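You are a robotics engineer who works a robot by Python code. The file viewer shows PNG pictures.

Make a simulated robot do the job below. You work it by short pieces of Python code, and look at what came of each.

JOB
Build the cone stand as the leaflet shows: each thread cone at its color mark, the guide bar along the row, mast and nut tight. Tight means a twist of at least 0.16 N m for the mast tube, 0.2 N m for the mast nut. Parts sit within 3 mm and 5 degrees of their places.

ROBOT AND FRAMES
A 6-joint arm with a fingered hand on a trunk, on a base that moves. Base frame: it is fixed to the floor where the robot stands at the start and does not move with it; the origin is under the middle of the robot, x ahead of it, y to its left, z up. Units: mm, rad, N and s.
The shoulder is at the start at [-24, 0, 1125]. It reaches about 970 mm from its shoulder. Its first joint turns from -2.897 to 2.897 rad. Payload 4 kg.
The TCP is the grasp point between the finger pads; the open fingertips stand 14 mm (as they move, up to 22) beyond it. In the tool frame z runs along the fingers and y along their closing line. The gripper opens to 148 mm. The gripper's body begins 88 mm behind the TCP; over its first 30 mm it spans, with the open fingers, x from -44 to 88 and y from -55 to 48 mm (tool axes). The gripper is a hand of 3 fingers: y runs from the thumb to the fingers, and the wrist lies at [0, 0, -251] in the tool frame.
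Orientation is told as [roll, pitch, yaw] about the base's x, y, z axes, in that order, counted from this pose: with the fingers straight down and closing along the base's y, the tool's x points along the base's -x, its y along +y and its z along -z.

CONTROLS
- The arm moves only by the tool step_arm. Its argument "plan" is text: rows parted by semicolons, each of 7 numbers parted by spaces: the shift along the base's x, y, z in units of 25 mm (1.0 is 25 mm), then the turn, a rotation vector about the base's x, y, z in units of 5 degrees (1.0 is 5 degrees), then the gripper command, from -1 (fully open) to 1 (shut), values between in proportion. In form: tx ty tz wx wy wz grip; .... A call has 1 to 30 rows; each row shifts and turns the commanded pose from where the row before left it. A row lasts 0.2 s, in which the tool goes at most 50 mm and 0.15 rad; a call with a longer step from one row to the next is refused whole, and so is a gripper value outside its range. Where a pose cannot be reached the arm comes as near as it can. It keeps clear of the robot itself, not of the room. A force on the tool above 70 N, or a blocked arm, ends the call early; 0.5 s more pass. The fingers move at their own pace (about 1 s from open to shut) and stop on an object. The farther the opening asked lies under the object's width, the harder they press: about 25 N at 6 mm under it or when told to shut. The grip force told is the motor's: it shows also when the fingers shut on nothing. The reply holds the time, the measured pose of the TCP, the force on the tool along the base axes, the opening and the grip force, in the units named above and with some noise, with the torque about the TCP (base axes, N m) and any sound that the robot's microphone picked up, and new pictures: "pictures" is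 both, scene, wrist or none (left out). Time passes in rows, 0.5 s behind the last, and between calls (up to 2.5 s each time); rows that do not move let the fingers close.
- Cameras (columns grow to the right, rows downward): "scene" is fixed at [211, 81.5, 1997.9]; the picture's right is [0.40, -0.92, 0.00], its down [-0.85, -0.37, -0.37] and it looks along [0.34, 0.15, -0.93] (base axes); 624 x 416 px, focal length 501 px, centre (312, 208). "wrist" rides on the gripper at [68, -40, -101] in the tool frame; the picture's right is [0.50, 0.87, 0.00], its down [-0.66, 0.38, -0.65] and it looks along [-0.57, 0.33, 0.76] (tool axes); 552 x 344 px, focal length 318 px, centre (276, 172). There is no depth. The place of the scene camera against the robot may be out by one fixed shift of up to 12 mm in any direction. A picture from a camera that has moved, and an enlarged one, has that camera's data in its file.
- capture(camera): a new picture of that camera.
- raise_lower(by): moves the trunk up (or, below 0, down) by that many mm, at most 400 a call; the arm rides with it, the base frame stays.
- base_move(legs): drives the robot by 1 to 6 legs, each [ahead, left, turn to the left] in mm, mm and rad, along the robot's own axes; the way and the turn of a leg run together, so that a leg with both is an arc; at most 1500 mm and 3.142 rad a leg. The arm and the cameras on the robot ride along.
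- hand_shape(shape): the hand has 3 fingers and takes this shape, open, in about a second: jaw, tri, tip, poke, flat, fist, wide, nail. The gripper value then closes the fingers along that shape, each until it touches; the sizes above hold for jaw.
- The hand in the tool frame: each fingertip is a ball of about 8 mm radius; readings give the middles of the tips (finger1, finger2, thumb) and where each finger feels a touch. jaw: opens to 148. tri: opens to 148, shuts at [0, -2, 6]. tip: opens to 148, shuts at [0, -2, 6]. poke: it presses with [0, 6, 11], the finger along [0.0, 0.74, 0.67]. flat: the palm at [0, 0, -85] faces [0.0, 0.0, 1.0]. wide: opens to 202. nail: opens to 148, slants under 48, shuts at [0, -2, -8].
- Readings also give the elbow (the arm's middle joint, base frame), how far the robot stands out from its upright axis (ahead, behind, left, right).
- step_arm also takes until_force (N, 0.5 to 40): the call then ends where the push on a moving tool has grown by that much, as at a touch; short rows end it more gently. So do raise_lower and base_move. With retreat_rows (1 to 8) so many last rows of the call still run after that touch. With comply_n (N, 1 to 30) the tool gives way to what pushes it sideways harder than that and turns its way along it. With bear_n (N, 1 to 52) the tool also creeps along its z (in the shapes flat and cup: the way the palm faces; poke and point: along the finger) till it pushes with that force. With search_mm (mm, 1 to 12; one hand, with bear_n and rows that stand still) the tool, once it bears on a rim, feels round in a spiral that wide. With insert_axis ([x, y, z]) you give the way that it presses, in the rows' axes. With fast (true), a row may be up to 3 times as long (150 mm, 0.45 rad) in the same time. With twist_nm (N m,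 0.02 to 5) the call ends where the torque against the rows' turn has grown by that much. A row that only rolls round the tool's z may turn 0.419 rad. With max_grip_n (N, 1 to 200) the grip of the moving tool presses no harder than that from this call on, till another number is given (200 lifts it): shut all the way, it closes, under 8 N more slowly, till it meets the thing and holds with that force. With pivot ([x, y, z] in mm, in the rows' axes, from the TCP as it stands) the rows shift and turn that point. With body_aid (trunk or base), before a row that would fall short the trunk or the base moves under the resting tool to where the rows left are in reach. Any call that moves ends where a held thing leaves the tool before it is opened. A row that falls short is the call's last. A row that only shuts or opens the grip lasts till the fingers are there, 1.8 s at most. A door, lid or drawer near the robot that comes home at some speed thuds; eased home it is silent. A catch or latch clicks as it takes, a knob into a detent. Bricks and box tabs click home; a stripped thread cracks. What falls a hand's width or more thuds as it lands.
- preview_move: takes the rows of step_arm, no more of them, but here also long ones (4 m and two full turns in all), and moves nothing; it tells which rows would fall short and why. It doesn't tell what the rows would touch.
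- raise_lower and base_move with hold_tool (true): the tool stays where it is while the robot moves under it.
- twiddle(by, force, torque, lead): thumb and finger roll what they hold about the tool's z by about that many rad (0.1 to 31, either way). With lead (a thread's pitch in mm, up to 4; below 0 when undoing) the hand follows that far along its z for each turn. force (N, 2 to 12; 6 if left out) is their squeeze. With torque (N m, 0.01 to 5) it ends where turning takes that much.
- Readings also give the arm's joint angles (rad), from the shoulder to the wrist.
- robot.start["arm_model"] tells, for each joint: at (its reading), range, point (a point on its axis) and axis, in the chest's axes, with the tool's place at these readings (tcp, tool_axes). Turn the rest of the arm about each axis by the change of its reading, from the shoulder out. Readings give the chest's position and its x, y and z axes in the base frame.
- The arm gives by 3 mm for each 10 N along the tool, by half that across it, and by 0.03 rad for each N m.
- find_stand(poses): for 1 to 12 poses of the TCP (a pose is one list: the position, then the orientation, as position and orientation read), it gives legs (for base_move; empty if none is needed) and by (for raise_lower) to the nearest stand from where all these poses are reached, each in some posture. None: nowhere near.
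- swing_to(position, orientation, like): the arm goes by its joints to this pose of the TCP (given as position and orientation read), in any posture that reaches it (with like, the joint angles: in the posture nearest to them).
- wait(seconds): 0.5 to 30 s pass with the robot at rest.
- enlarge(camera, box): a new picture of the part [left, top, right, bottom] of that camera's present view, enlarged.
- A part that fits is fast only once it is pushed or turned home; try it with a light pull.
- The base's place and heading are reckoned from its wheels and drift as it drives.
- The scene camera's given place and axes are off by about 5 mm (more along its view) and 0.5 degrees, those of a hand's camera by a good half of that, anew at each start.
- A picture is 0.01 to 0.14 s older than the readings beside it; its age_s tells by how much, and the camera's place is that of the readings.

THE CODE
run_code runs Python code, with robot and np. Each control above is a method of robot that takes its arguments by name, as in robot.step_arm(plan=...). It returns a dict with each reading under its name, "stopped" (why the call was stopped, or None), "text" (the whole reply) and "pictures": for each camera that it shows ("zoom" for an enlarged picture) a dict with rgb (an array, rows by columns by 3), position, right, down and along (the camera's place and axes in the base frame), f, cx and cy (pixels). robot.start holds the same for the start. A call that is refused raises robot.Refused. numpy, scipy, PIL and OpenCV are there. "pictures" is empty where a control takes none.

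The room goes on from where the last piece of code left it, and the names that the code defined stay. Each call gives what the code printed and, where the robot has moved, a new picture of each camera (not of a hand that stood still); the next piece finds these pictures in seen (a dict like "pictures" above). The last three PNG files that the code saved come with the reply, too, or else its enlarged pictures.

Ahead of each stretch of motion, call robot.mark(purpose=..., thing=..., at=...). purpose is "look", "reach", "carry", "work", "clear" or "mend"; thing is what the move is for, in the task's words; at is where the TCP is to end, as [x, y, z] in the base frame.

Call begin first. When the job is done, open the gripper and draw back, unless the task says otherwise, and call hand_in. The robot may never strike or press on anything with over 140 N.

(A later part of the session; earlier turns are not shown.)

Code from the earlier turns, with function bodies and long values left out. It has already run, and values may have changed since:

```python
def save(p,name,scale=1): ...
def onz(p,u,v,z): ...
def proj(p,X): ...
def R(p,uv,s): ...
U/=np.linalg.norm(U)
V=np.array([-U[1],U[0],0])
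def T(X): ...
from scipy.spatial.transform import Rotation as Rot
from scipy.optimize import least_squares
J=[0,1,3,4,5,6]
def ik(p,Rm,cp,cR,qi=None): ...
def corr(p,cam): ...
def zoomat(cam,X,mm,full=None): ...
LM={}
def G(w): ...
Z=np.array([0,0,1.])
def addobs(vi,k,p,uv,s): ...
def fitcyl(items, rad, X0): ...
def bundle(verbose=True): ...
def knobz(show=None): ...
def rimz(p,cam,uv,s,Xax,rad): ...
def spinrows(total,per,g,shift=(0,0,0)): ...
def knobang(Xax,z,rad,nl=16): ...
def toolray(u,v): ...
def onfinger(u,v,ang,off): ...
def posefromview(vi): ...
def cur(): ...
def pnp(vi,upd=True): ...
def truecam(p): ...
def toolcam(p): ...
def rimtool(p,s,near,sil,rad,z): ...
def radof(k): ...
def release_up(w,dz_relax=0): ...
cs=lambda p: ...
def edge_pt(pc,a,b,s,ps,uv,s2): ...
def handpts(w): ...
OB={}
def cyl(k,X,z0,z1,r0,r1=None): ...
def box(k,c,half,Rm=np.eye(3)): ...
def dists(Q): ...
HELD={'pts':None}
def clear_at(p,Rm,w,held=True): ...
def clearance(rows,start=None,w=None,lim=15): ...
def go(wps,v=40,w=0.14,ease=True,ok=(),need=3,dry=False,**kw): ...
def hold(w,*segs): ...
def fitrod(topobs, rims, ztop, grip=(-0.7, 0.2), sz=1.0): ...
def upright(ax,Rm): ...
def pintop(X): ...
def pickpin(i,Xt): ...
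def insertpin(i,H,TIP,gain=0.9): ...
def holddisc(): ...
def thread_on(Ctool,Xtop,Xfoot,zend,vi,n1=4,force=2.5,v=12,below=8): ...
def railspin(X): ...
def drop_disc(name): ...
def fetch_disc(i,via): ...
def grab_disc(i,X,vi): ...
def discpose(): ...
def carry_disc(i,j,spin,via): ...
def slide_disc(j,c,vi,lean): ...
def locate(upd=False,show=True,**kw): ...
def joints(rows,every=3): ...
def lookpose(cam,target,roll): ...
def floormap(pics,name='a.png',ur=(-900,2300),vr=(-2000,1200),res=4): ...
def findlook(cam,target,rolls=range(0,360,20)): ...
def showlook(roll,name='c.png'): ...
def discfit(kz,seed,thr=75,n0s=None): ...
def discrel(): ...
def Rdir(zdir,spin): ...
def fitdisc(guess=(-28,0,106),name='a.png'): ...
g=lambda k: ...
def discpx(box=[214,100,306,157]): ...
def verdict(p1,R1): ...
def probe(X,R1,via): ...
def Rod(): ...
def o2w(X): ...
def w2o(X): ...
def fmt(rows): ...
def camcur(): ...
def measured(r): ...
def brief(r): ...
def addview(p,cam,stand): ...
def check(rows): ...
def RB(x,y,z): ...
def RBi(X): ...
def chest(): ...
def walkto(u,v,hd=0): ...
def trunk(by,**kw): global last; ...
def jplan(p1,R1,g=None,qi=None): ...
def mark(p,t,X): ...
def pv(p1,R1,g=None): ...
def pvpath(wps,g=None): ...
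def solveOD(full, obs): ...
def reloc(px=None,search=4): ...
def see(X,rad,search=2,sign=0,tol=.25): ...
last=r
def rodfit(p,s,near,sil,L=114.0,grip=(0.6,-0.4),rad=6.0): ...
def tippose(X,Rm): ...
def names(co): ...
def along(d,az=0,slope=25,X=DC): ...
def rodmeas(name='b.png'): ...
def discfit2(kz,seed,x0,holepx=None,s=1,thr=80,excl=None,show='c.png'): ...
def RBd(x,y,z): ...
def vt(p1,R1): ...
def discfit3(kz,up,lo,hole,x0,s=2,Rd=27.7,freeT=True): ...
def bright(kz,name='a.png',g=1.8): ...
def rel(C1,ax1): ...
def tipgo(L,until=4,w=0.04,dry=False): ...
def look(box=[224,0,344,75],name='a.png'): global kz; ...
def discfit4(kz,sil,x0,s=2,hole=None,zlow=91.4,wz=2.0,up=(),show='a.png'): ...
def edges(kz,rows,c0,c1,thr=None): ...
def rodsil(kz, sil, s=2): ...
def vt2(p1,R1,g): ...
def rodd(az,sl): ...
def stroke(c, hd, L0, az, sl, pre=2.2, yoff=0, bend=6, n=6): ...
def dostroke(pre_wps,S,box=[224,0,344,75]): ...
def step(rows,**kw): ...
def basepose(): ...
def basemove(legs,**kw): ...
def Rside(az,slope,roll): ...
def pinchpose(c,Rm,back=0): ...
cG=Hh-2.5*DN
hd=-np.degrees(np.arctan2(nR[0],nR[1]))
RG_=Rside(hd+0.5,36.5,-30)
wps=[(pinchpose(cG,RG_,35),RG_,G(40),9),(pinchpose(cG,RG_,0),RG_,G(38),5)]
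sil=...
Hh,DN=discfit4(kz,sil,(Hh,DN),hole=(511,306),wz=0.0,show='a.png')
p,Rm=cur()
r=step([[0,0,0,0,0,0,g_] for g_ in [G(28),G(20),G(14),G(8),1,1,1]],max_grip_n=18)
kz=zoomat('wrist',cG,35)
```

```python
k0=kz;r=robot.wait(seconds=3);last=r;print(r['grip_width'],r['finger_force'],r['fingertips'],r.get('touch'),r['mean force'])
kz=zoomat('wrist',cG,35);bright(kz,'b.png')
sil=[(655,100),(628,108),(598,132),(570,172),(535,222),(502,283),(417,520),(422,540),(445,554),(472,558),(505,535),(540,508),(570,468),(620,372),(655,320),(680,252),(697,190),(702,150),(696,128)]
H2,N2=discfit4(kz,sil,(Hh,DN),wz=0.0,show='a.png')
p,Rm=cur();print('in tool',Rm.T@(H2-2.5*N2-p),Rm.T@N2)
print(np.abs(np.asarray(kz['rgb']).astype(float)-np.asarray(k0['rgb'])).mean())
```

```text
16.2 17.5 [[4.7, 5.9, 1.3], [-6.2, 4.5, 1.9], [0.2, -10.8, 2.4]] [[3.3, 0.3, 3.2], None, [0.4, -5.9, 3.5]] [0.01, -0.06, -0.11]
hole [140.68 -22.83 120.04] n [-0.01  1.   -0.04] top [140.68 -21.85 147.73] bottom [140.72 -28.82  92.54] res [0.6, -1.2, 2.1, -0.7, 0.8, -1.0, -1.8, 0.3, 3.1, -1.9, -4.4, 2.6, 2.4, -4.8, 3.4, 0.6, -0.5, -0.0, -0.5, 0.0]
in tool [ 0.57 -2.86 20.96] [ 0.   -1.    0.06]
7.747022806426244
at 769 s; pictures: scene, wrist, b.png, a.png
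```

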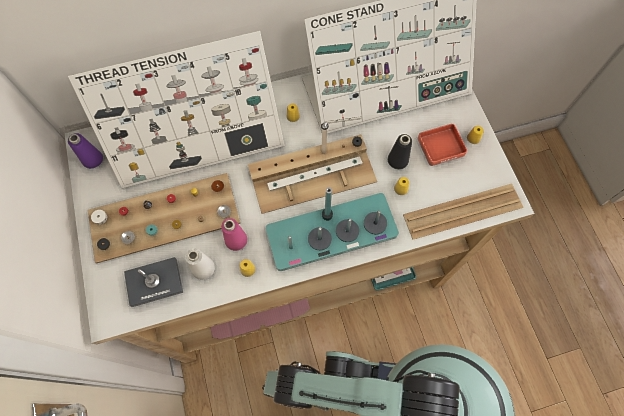

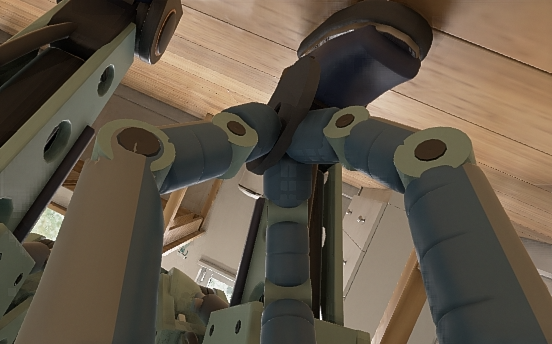

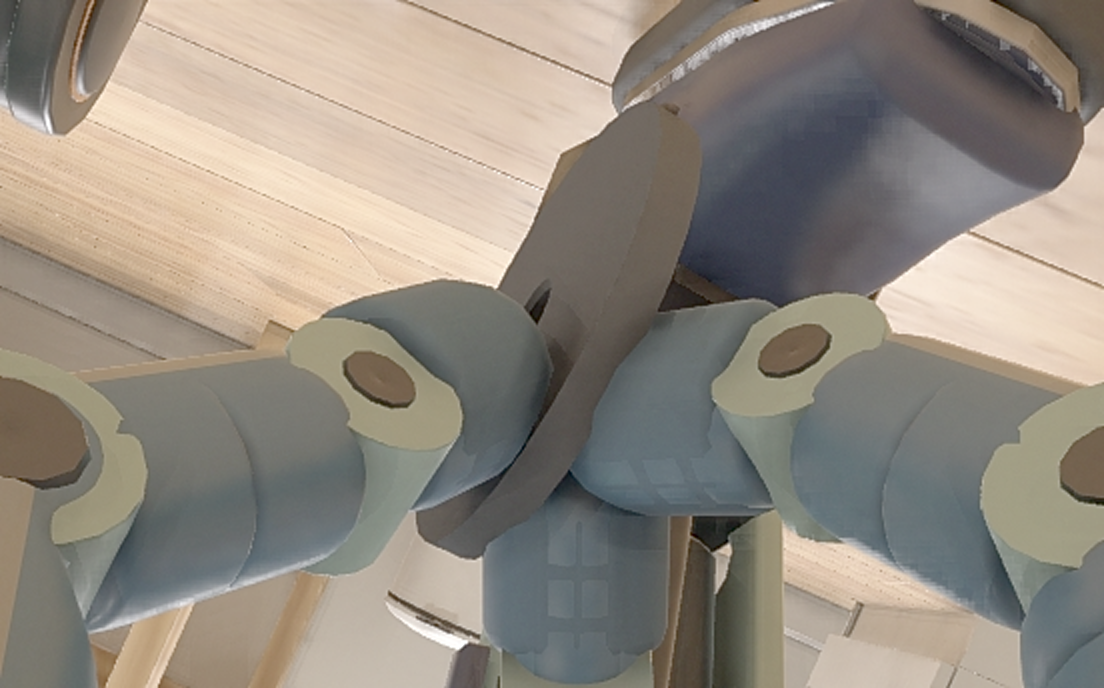

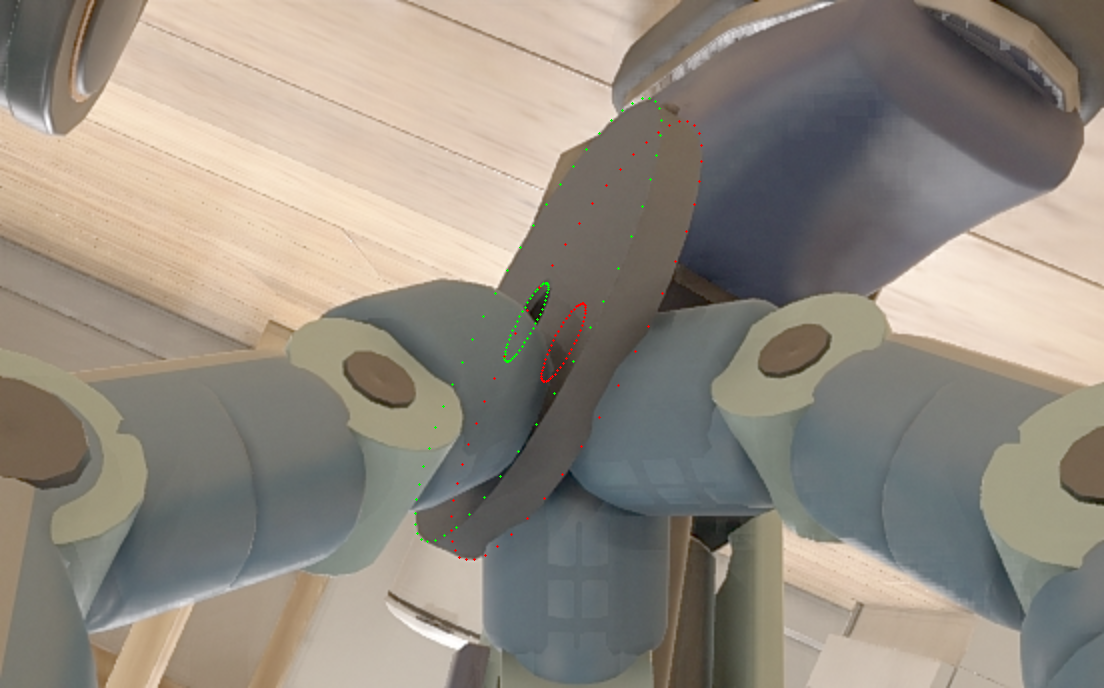

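```python
p,Rm=cur();HELD['w']=10;tt=np.linspace(0,2*np.pi,16,endpoint=False);HELD['pts']=np.array([[0.6+25*np.cos(a),-2.9,21+25*np.sin(a),3] for a in tt])
mark('mend','fallen grey disc (carry it back to the table)',RB(410,0,905))
r=go([(p+RBd(6,0,12),Rm,1,4),(p+RBd(30,0,40),Rm,1,10)],until_force=5)
kz2=robot.enlarge(camera='wrist',box=[230,45,350,180])['pictures']['zoom'];bright(kz2,'a.png')
print(r['fingertips'],r.get('touch'))
if r['finger_force']>10 and not r['stopped']:
    wps=jplan(RB(410,0,620),Rside(0,90,-30),1)
    r=go(wps,v=32,w=0.1)
    kz2=robot.enlarge(camera='wrist',box=[230,45,350,180])['pictures']['zoom'];bright(kz2,'b.png')
```

```text
9 rows; near: {}
t 771.3 uvz [136.84 238.54 173.99] ori [ -0.46 -53.46 -81.2 ] F [-0.04 -0.36  0.4 ] M [0.006, 0.008, 0.0] w 16.2 ff 17.6 j7 1.539  
   > touch: [[2.2, 0.9, 3.0], -, [0.6, -5.6, 2.9]]
   > joints allow a turn about the tool's z of: [1.396, -4.538]
   cmd [136.95 239.44 173.05]
[[4.7, 5.9, 1.3], [-6.2, 4.5, 1.9], [0.2, -10.8, 2.4]] [[2.2, 0.9, 3.0], None, [0.6, -5.6, 2.9]]
target q [0.   0.29 2.1  0.   0.5  1.57] 0.0
18 rows; near: {}
t 775.3 uvz [-81.61 288.98 620.03] ori [ -0.4    0.11 -79.19] F [ 0.7  -0.72  0.4 ] M [-0.014, -0.001, -0.01] w 14.4 ff 17.9 j7 1.552  
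   > touch: [-, -, [0.3, -6.3, 3.8]]
   > joints allow a turn about the tool's z of: [1.396, -4.538]
   cmd [-82.21 289.29 620.  ]
at 775 s; pictures: scene, wrist, a.png, b.png
```

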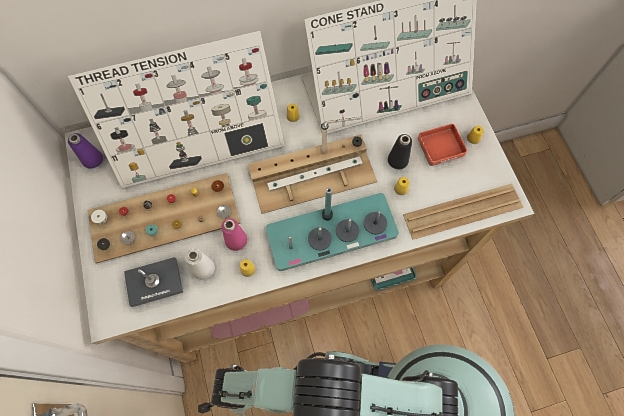

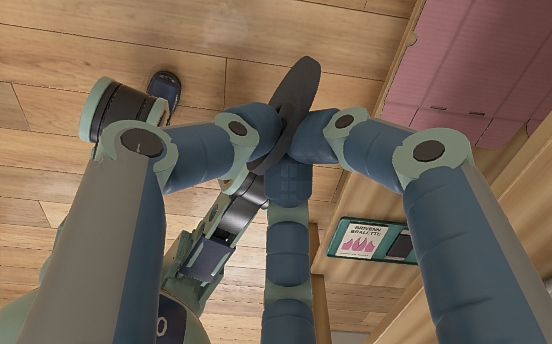

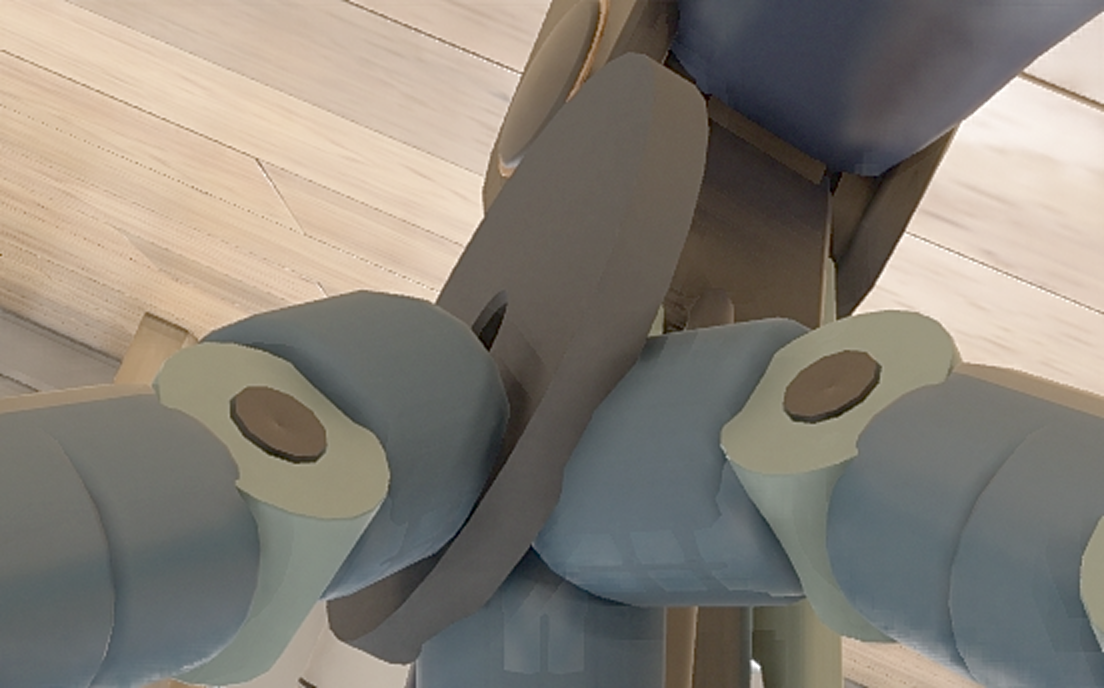

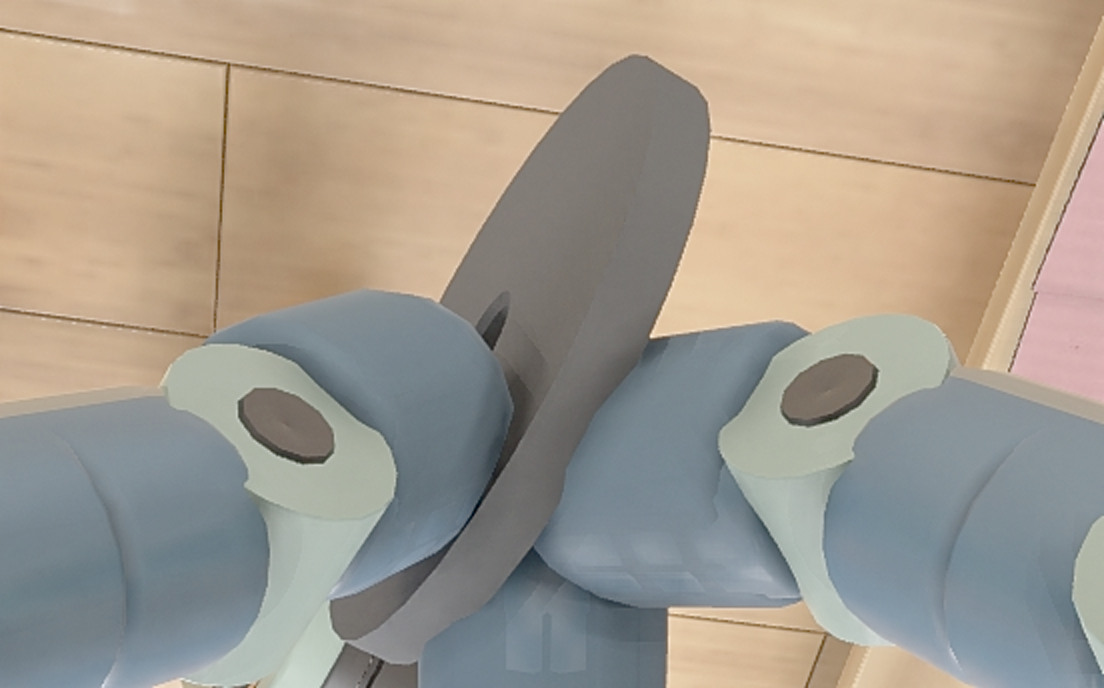

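```python
r=trunk(280)
kz2=robot.enlarge(camera='wrist',box=[230,45,350,180])['pictures']['zoom'];bright(kz2,'a.png')
print(T(LM['t0']),T(LM['h0']),OB['plate'],OB['y0'])
cp,cR=chest()
def Rlevel(azv,pitch=0):
    # fingers point azv degrees to the left of v, tool y up
    a=np.radians(azv);z_=(-np.sin(a)*U+np.cos(a)*V)*np.cos(np.radians(pitch))-Z*np.sin(np.radians(pitch));x_=np.cross(Z,z_);x_/=np.linalg.norm(x_);return np.c_[x_,np.cross(z_,x_),z_]
DT=np.array([0.6,-5.4,21.0])
for azv in [-60,-45,-30,-15,0,30,60,75]:
    Rm=Rlevel(azv);P_=LM['t0']-Rm@DT;out=[]
    for j5 in(-1.5,1.5):
      for j7 in(-2,0,2):
        q,e=ik(P_,Rm,cp,cR,[0.5,0.8,0,2.2,j5,1.2,j7])
        if e<1 and not any(np.abs(q-a).max()<.05 for a in out): out.append(q)
    print(azv,vt2(P_,Rm,1),[a[J].round(2).tolist() for a in out],{k_:round(b,1) for k_,b in clear_at(P_-Z*30,Rm,10).items() if b<20})
```

```text
t 779.3 uvz [-81.38 289.24 898.51] ori [ -0.4    0.11 -79.19] F [-0.61  1.29 -0.2 ] M [0.06, -0.037, 0.03] w 14.4 ff 17.9 j7 1.553  
   > touch: [-, -, [0.7, -6.0, 4.0]]
   cmd [-81.38 289.24 898.51]
[504.0, 275.0, 345.0, 260.0] [-281.0, 36.0] [0.007, 0.424, 0.0, 2.072, 0.012, 0.517, 1.553]
[117.37 558.48 943.56] [119.13 557.15 871.86] ('b', array([224., 577., 862.]), array([140.,  55.,  10.]), array([[1., 0., 0.],
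       [0., 1., 0.],
       [0., 0., 1.]])) ('c', array([  8.91, 538.89]), 852, 894, 18, 12)
-60 Y [[0.21, 1.02, 1.6, -1.11, 1.73, 2.77], [0.21, 1.02, 1.6, 2.03, -1.73, -0.37]] {'table': 5.7, 'plate': -0.7, 'pin0': 1.9, 'y0': -6.1}
-45 Y [[0.16, 0.94, 1.85, -1.3, 1.61, 2.92], [0.16, 0.94, 1.85, 1.84, -1.61, -0.22]] {'table': 5.7, 'plate': -5.7, 'pin0': 1.4, 'y0': 5.9}
-30 P [[0.14, 0.9, 2.08, 1.61, -1.56, -0.04]] {'table': 5.7, 'plate': -2.0, 'pin0': 0.8}
-15 P [[0.15, 0.89, 2.29, -1.81, 1.59, -2.98], [0.15, 0.89, 2.29, 1.33, -1.59, 0.16]] {'table': 5.7, 'plate': 0.7, 'pin0': 0.2}
0 P [[0.25, 0.92, 2.46, -2.15, 1.75, -2.82], [0.25, 0.92, 2.46, 1.0, -1.75, 0.32]] {'table': 5.7, 'plate': 1.6, 'pin0': -0.3}
30 . [] {'table': 5.7, 'plate': -2.3, 'pin0': -1.0, 'pin1': 14.0}
60 P [[1.24, 0.99, 2.38, -1.1, -1.8, -0.18], [1.24, 0.99, 2.38, 2.04, 1.8, 2.96]] {'table': 5.7, 'plate': -14.3, 'pin0': -1.2, 'pin1': -16.2, 'pin2': 19.5, 'disc2': 13.6, 'disc1': -8.5}
75 P [[1.31, 0.98, 2.19, -1.41, -1.7, -0.04]] {'table': 5.0, 'plate': -14.3, 'pin0': -1.0, 'pin1': -1.7, 'pin2': -9.5, 'pin3': 7.4, 'disc3': 0.7, 'disc2': -3.7, 'disc1': -25.4}
at 779 s; pictures: scene, wrist, a.png
```

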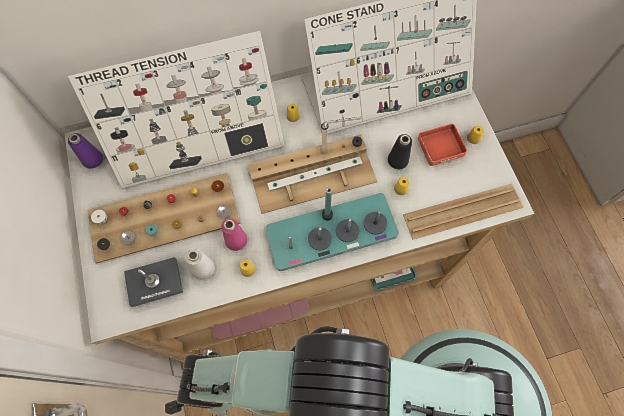

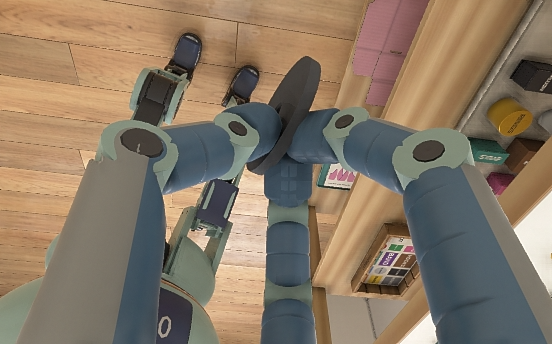

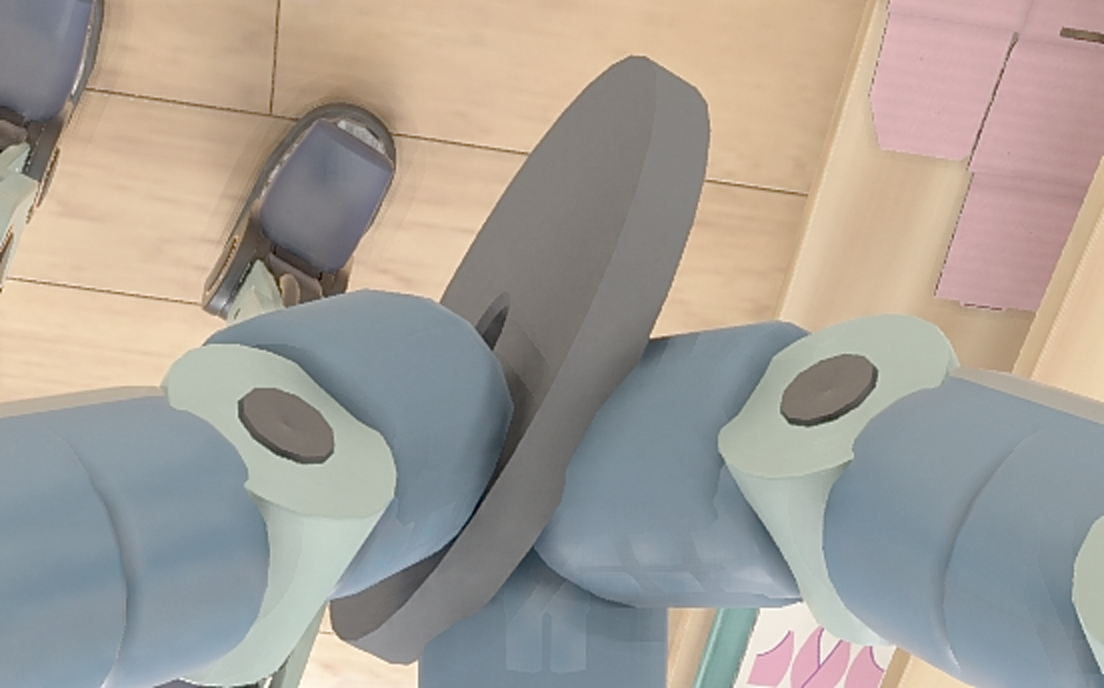

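```python
p,Rm=cur();zb=Hh[2]
sil=[(640,56),(625,59),(600,78),(565,112),(520,172),(480,235),(443,302),(329,608),(333,632),(350,643),(385,661),(410,663),(652,335),(678,275),(698,210),(708,150),(709,110),(700,92)]
H2,N2=discfit4(kz2,sil,(p+Rm@DT,Rm@np.array([0,-1,.06])),up=[(653,85),(646,130),(628,200),(598,280),(560,365),(520,440),(475,510),(430,572),(390,617)],wz=0.0,show='a.png')
DT=Rm.T@(H2-p);NT=Rm.T@N2;print(DT,NT)
def Rpin(azv,extra):
    Rm=Rlevel(azv,0);n=Rm@NT;a=np.cross(n,-Z);Rm=Rot.from_rotvec(a/np.linalg.norm(a)*np.arcsin(np.linalg.norm(a))).as_matrix()@Rm
    return Rot.from_rotvec(Rlevel(azv)[:,0]*np.radians(extra)).as_matrix()@Rm
for azv in [-38,-42,-46,-50]:
    Rm=Rpin(azv,4);P_=LM['t0']-Rm@DT
    print(azv,Rm[2,2].round(2),[ik(P_+Z*dz,Rm,cp,cR,[0.16,0.94,0,1.85,-1.3,1.61,2.9])[0][J].round(2).tolist() for dz in (60,-22)],{k_:round(b,1) for k_,b in clear_at(P_-Z*22,Rm,30).items() if b<30})
```

```text
hole [409.2    4.56 876.47] n [ 0.    1.   -0.05] top [409.2    6.03 904.13] bottom [409.18  -1.91 849.08] res [0.1, -0.0, -1.4, 0.4, 0.2, -0.2, -1.1, 0.7, 0.6, -1.2, 0.4, -1.4, 2.9, 3.9, 2.4, -0.3, 1.0, 0.4, -2.5, -4.4, -2.5, -1.3, 0.5, 1.1, -0.4, -0.6, -0.1, 0.0]
[-0.1  -4.71 22.06] [ 0.   -1.    0.06]
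-38 -0.13 [[0.15, 0.67, 2.06, -1.37, 1.48, 2.85], [0.15, 0.89, 1.98, -1.39, 1.45, 2.98]] {'table': 16.1, 'plate': 3.7, 'pin0': 4.4, 'y0': 21.2}
-42 -0.13 [[0.16, 0.7, 1.99, -1.31, 1.5, 2.81], [0.16, 0.9, 1.91, -1.32, 1.47, 2.94]] {'table': 16.1, 'plate': 3.3, 'pin0': 4.6, 'y0': 16.5}
-46 -0.13 [[0.17, 0.72, 1.93, -1.25, 1.53, 2.78], [0.17, 0.92, 1.85, -1.26, 1.5, 2.89]] {'table': 16.1, 'plate': 3.6, 'pin0': 4.7, 'y0': 13.1}
-50 -0.13 [[0.18, 0.74, 1.86, -1.2, 1.57, 2.74], [0.18, 0.94, 1.78, -1.2, 1.53, 2.85]] {'table': 16.1, 'plate': 4.4, 'pin0': 4.9, 'y0': 11.4}
at 779 s; pictures: a.png
```

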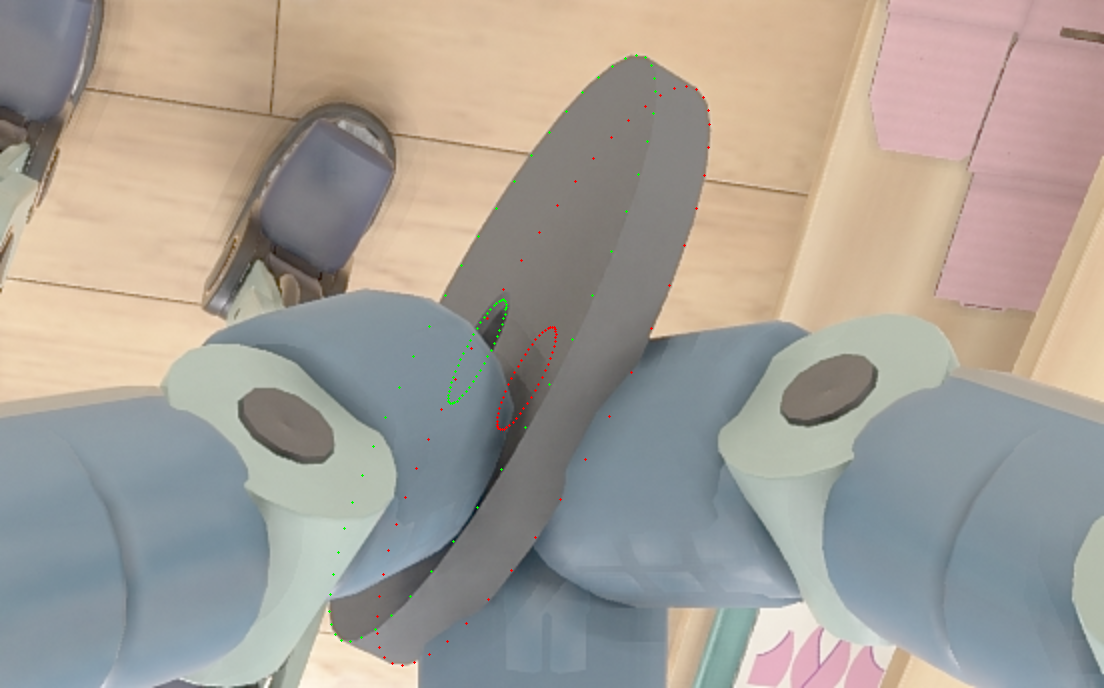

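```python
Rm=Rpin(-45,4);P0=LM['t0']-Rm@DT
wps=jplan(P0+Z*70,Rm,1,[0.16,0.7,0,1.95,-1.3,1.5,2.8])
for i,w_ in enumerate(wps): wps[i]=(w_[0]+Z*30*np.sin(np.pi*(i+1)/8),w_[1],1);print(T(wps[i][0]))
wps.append((P0+Z*14,Rm,1,14))
rows=go(wps,v=32,w=0.1,dry=True);print(check(rows))
```

```text
target q [ 0.17  0.69  1.95 -1.27  1.53  2.77] 0.0
[-41.3  308.83 901.91]
[ -2.32 335.24 910.99]
[ 33.16 367.17 924.48]
[ 63.04 402.93 941.14]
[ 85.65 440.55 959.82]
[ 99.91 477.91 979.67]
[ 105.36  512.89 1000.15]
[ 102.24  543.52 1021.02]
22 rows; near: {'pin0': (5.3, 21)}
every row is in reach
at 779 s; pictures: scene, wrist
```

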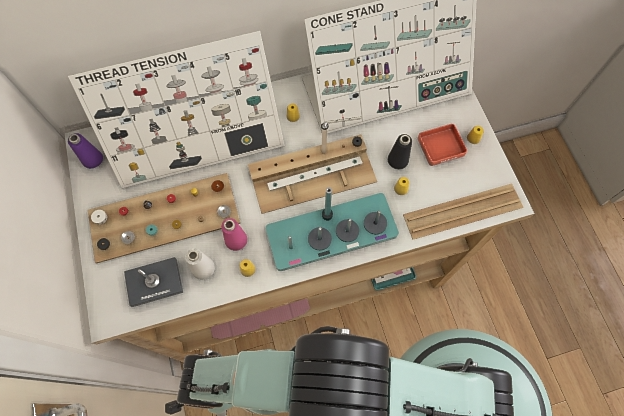

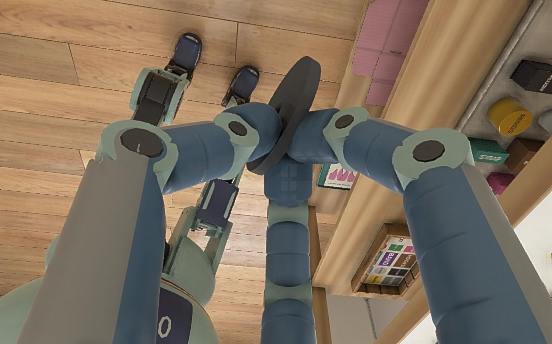

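```python
BOX=[240,205,344,274];ks0=robot.enlarge(camera='scene',box=BOX)['pictures']['zoom'];save(ks0,'c.png',2)
wps[-1]=(P0+Z*18,Rm,1,14)
mark('carry','grey disc',P0-Z*20)
r=go(wps,v=32,w=0.1)
ks1=robot.enlarge(camera='scene',box=BOX)['pictures']['zoom'];save(ks1,'b.png',2)
kz=robot.enlarge(camera='wrist',box=[170,20,370,145])['pictures']['zoom'];bright(kz,'a.png',1.4)
```

```text
22 rows; near: {'pin0': (7.6, 21)}
t 784.1 uvz [ 99.9  543.36 967.82] ori [  82.79   -0.4  -104.52] F [-0.33 -0.24  0.  ] M [0.009, -0.021, 0.0] w 13.9 ff 17.8 j7 2.847  
   > touch: [-, -, [-1.0, -6.0, 3.6]]
   > joints allow a turn about the tool's z of: [0.0, -5.76]
   cmd [102.24 543.52 969.02]
at 784 s; pictures: scene, wrist, c.png, b.png, a.png
```

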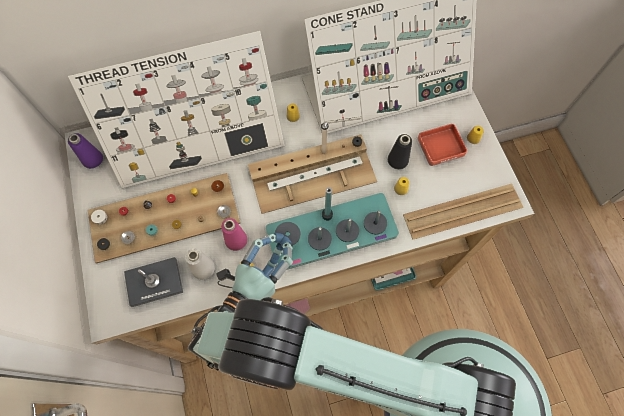

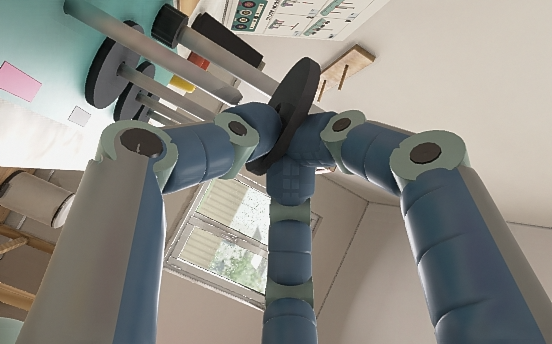

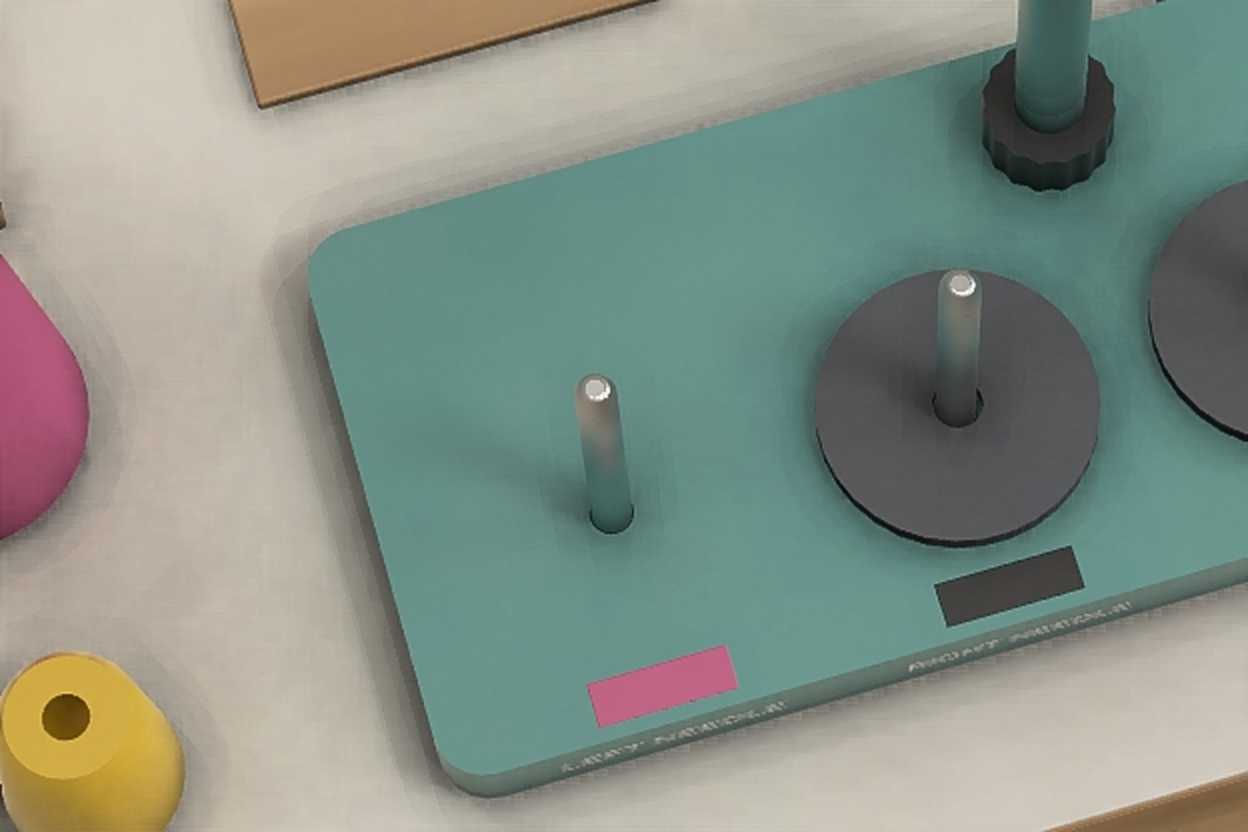

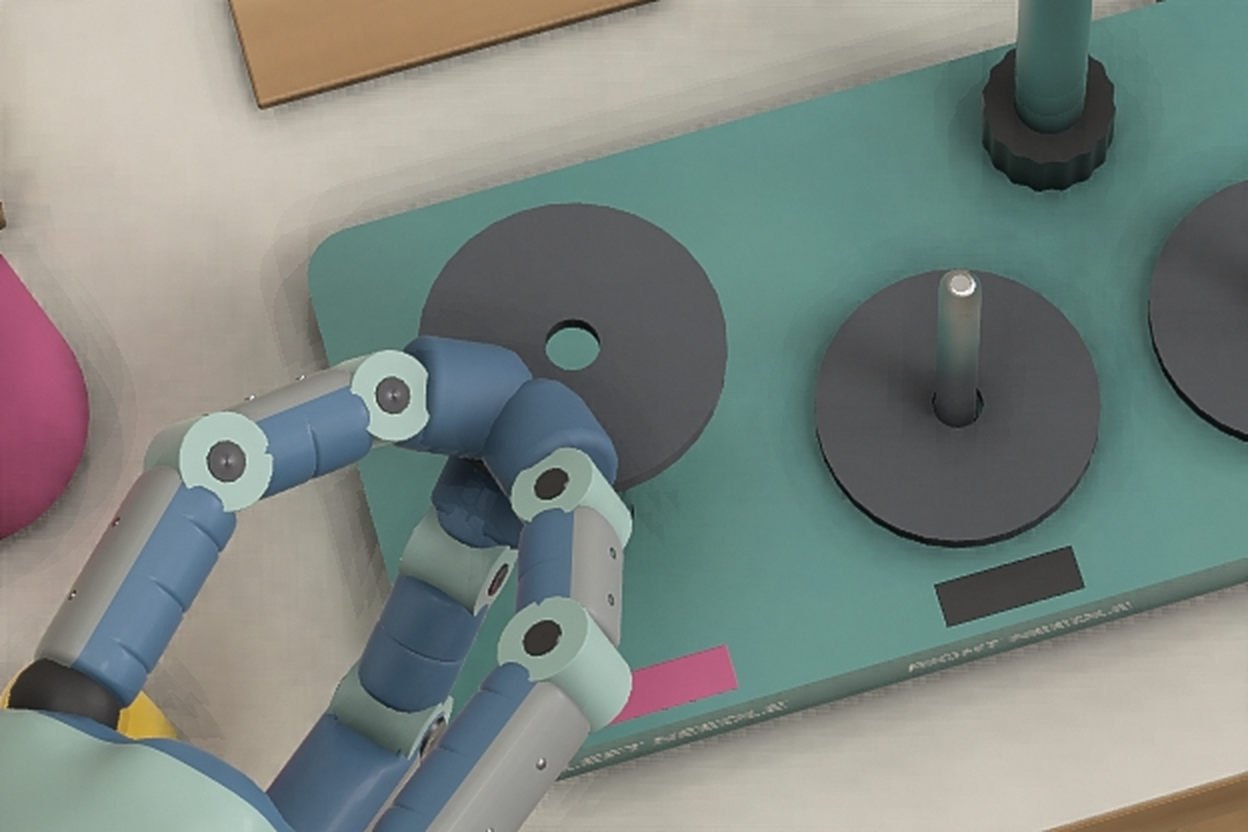

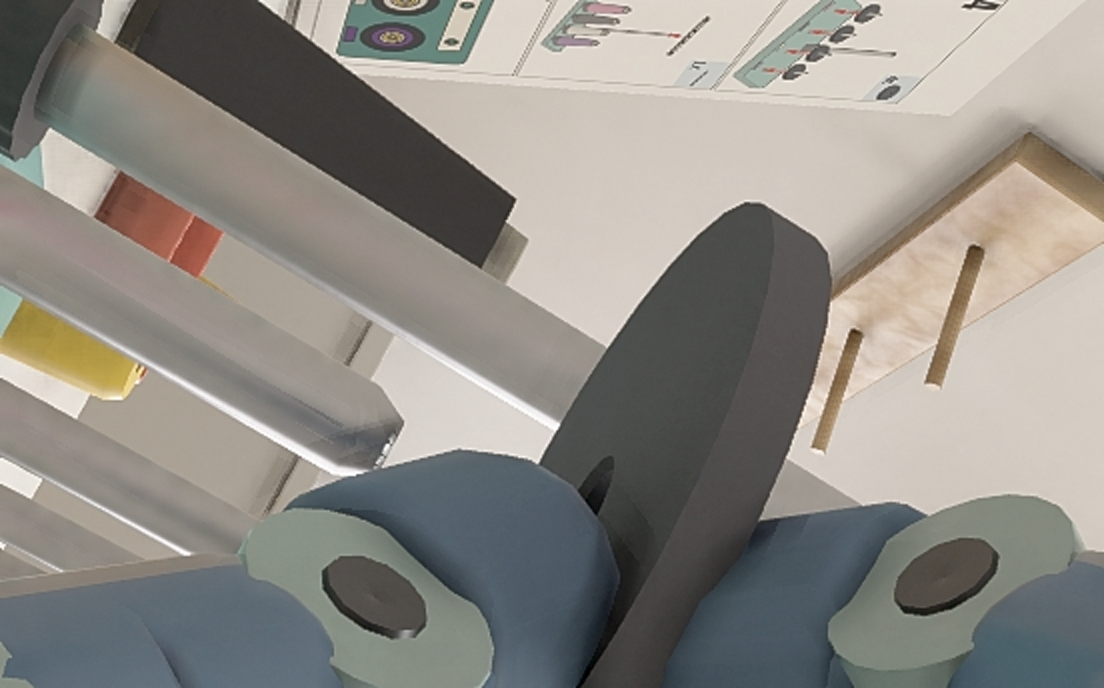

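```python
pcs=corr(ks1,'scene');Pt=onz(pcs,596/2,389/2,943.56);print('pin top scene',T(Pt),T(LM['t0']))
p,Rm=cur();o,dd=R(toolcam(kz),(391,446),2)
# the pin tip in the tool frame: on the wrist ray, and on the scene ray relative to the hole
def f(x):
    X=p+Rm@(o+dd*x[0]);sh=Pt-X;Ht=p+sh+Rm@(DT-5*NT);return (proj(pcs,Ht)*2-np.array([573,345]))
s_=least_squares(f,[145.]);X=o+dd*s_.x[0];print('tip in tool',X,s_.fun)
dv=Rm@(X-DT);print('pin tip minus hole',T(dv))
Ht=onz(pcs,573/2,345/2,943.56-dv[2]+5);print('scene only',T(Pt-(Ht+5*Rm@NT)))
```

```text
pin top scene [119.75 558.28 943.56] [117.37 558.48 943.56]
tip in tool [ -3.38 -20.33  24.87] [0.42 0.68]
pin tip minus hole [  2.94  -1.8  -15.84]
scene only [  2.98  -1.94 -15.85]
at 784 s; pictures: none, as the robot has not moved
```

```python
p,Rm=cur();t1=p+dv+Z*6;t2=p+dv+Z*1.0
r=go([(t1,Rm,1,4),(t2,Rm,1,2)],until_force=3,ok=('pin0',))
ks1=robot.enlarge(camera='scene',box=BOX)['pictures']['zoom'];save(ks1,'b.png',2)
kz=robot.enlarge(camera='wrist',box=[170,20,370,145])['pictures']['zoom'];bright(kz,'a.png',1.4)
```

```text
7 rows; near: {'pin0': (2.5, 3)}
t 785.7 uvz [104.53 542.08 954.68] ori [  82.79   -0.4  -104.4 ] F [ 0.51 -0.17  0.4 ] M [0.021, 0.009, 0.01] w 13.9 ff 18.3 j7 2.876  
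   > touch: [-, -, [-0.3, -6.0, 3.8]]
   > joints allow a turn about the tool's z of: [0.0, -5.76]
   cmd [105.18 541.72 954.19]
at 786 s; pictures: scene, wrist, b.png, a.png
```

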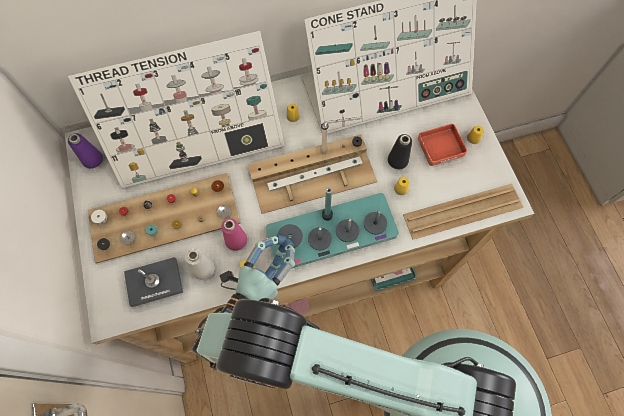

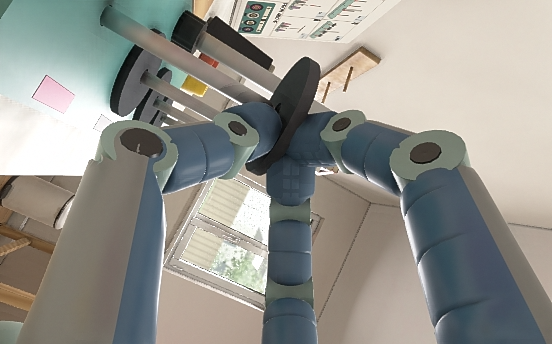

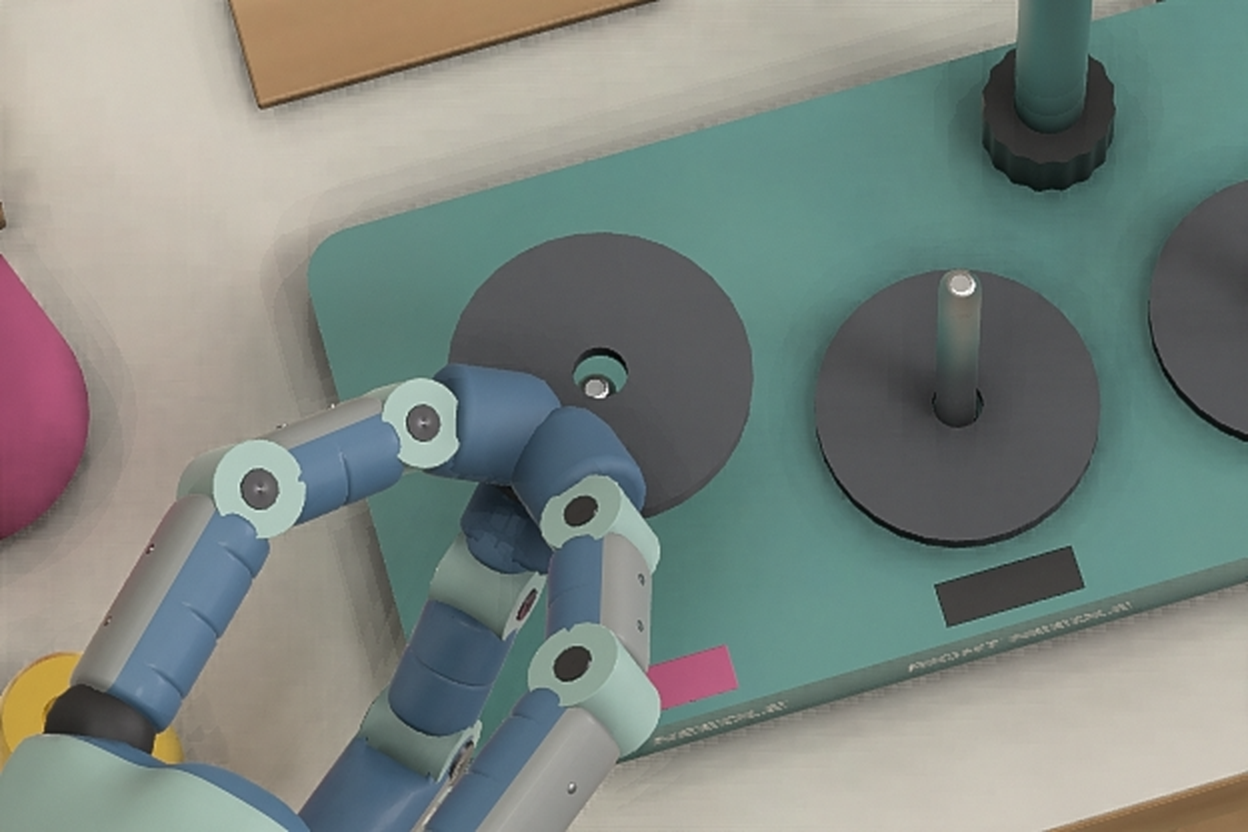

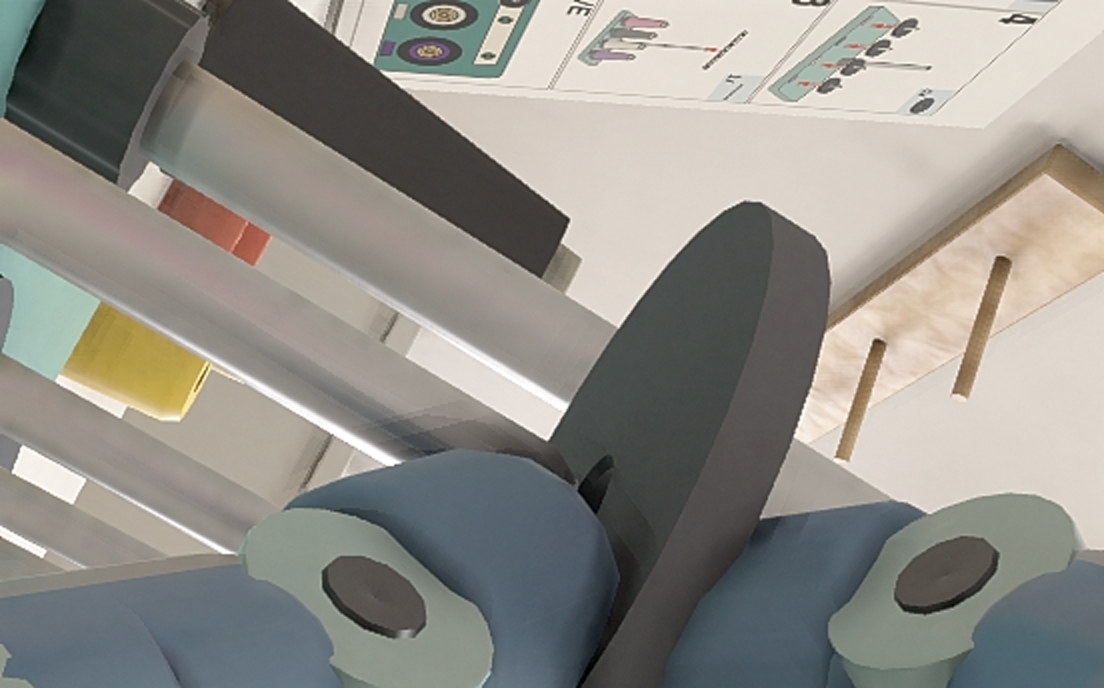

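```python
Ht=onz(pcs,601/2,373/2,943.56+6.5);dv=Pt-(Ht+5*Rm@NT);print(T(dv))
p,Rm=cur();dv[2]=0;t1=p+dv*0.9-Z*2;t2=p+dv*0.9-Z*22.5
r=go([(t1,Rm,1,1.2),(t2,Rm,1,3)],until_force=3,ok=('pin0','plate'))
ks1=robot.enlarge(camera='scene',box=BOX)['pictures']['zoom'];save(ks1,'b.png',2)
```

```text
[-1.15 -0.29 -1.51]
10 rows; near: {'pin0': (2.7, 0), 'plate': (11.9, 9), 'y0': (14.2, 9)}
t 788.0 uvz [103.46 540.74 932.14] ori [  82.79   -0.4  -104.4 ] F [-0.1   0.35  0.3 ] M [-0.001, 0.014, 0.03] w 13.9 ff 18.0 j7 2.904  
   > touch: [-, -, [-0.4, -5.9, 3.9]]
   > joints allow a turn about the tool's z of: [0.0, -5.76]
   cmd [104.14 541.46 931.69]
at 788 s; pictures: scene, wrist, b.png
```

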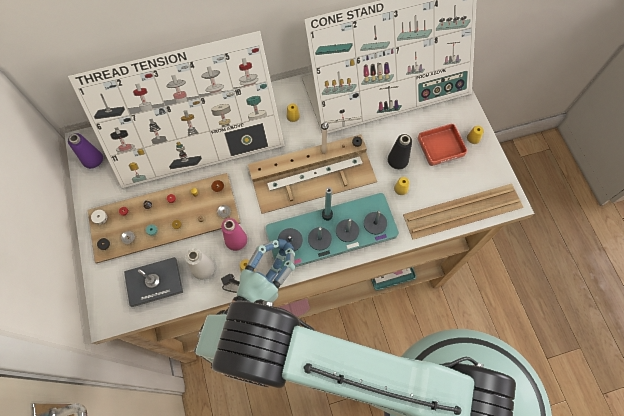

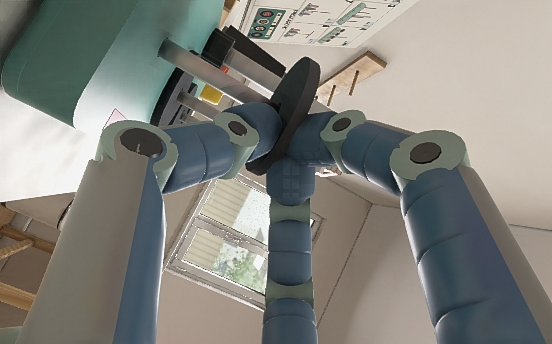

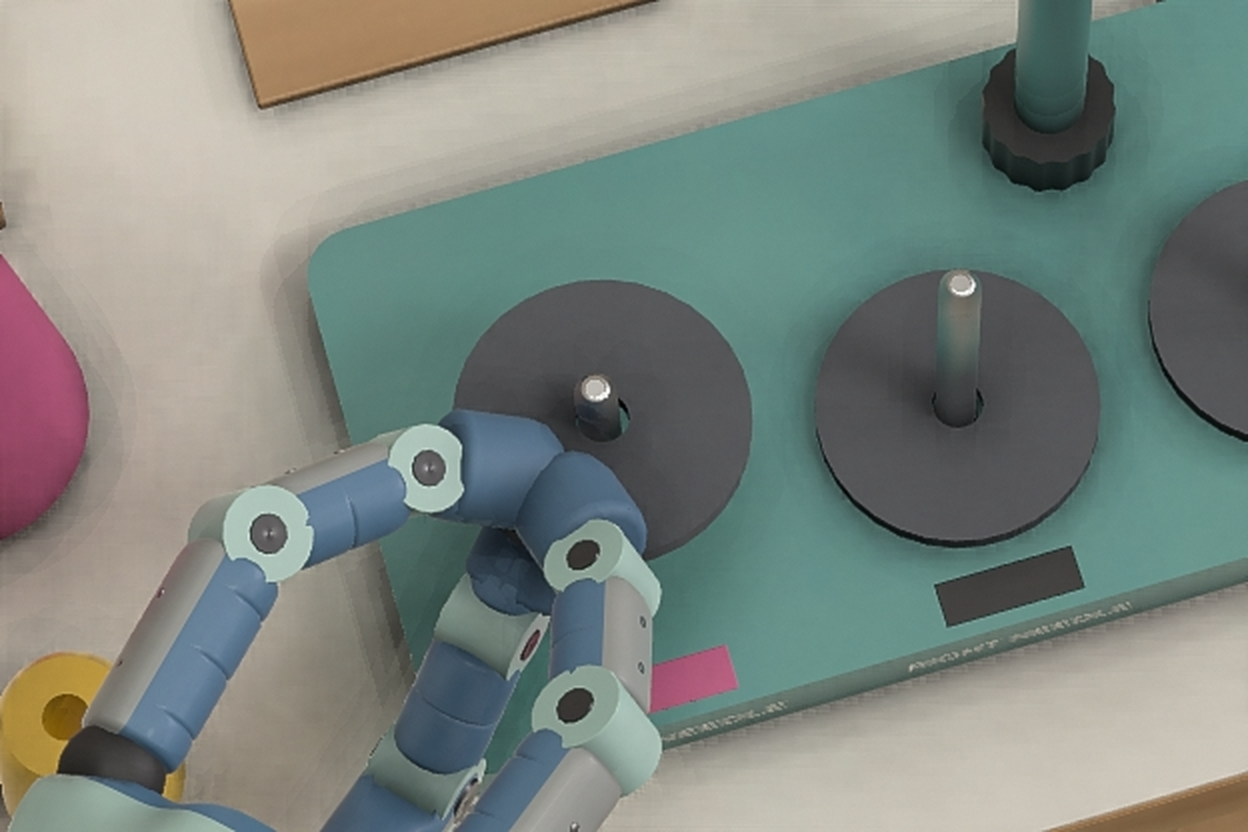

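```python
HELD['pts']=None;HELD['w']=0
p,Rm=cur();bk=-Rm[:,2]
wps=[(p+bk*3+Z*1,Rm,G(22),1.0),(p+bk*28+Z*2,Rm,G(28),5),(p+bk*45+Z*35,Rm,G(30),12)]
mark('clear','grey disc',wps[-1][0])
r=go(wps,until_force=4,ease=False,ok=('pin0',))
ks1=robot.enlarge(camera='scene',box=BOX)['pictures']['zoom'];save(ks1,'b.png',2)
```

```text
12 rows; near: {'pin0': (3.3, 0), 'plate': (10.5, 3), 'y0': (14.4, 0)}
t 791.8 uvz [ 70.99 510.44 971.2 ] ori [  82.62   -0.23 -104.46] F [-0.28  0.76 -0.3 ] M [-0.014, -0.001, -0.04] w 30.4 ff 0.0 j7 2.827  
   > joints allow a turn about the tool's z of: [0.175, -5.76]
   cmd [ 72.57 509.9  972.39]
at 792 s; pictures: scene, wrist, b.png
```

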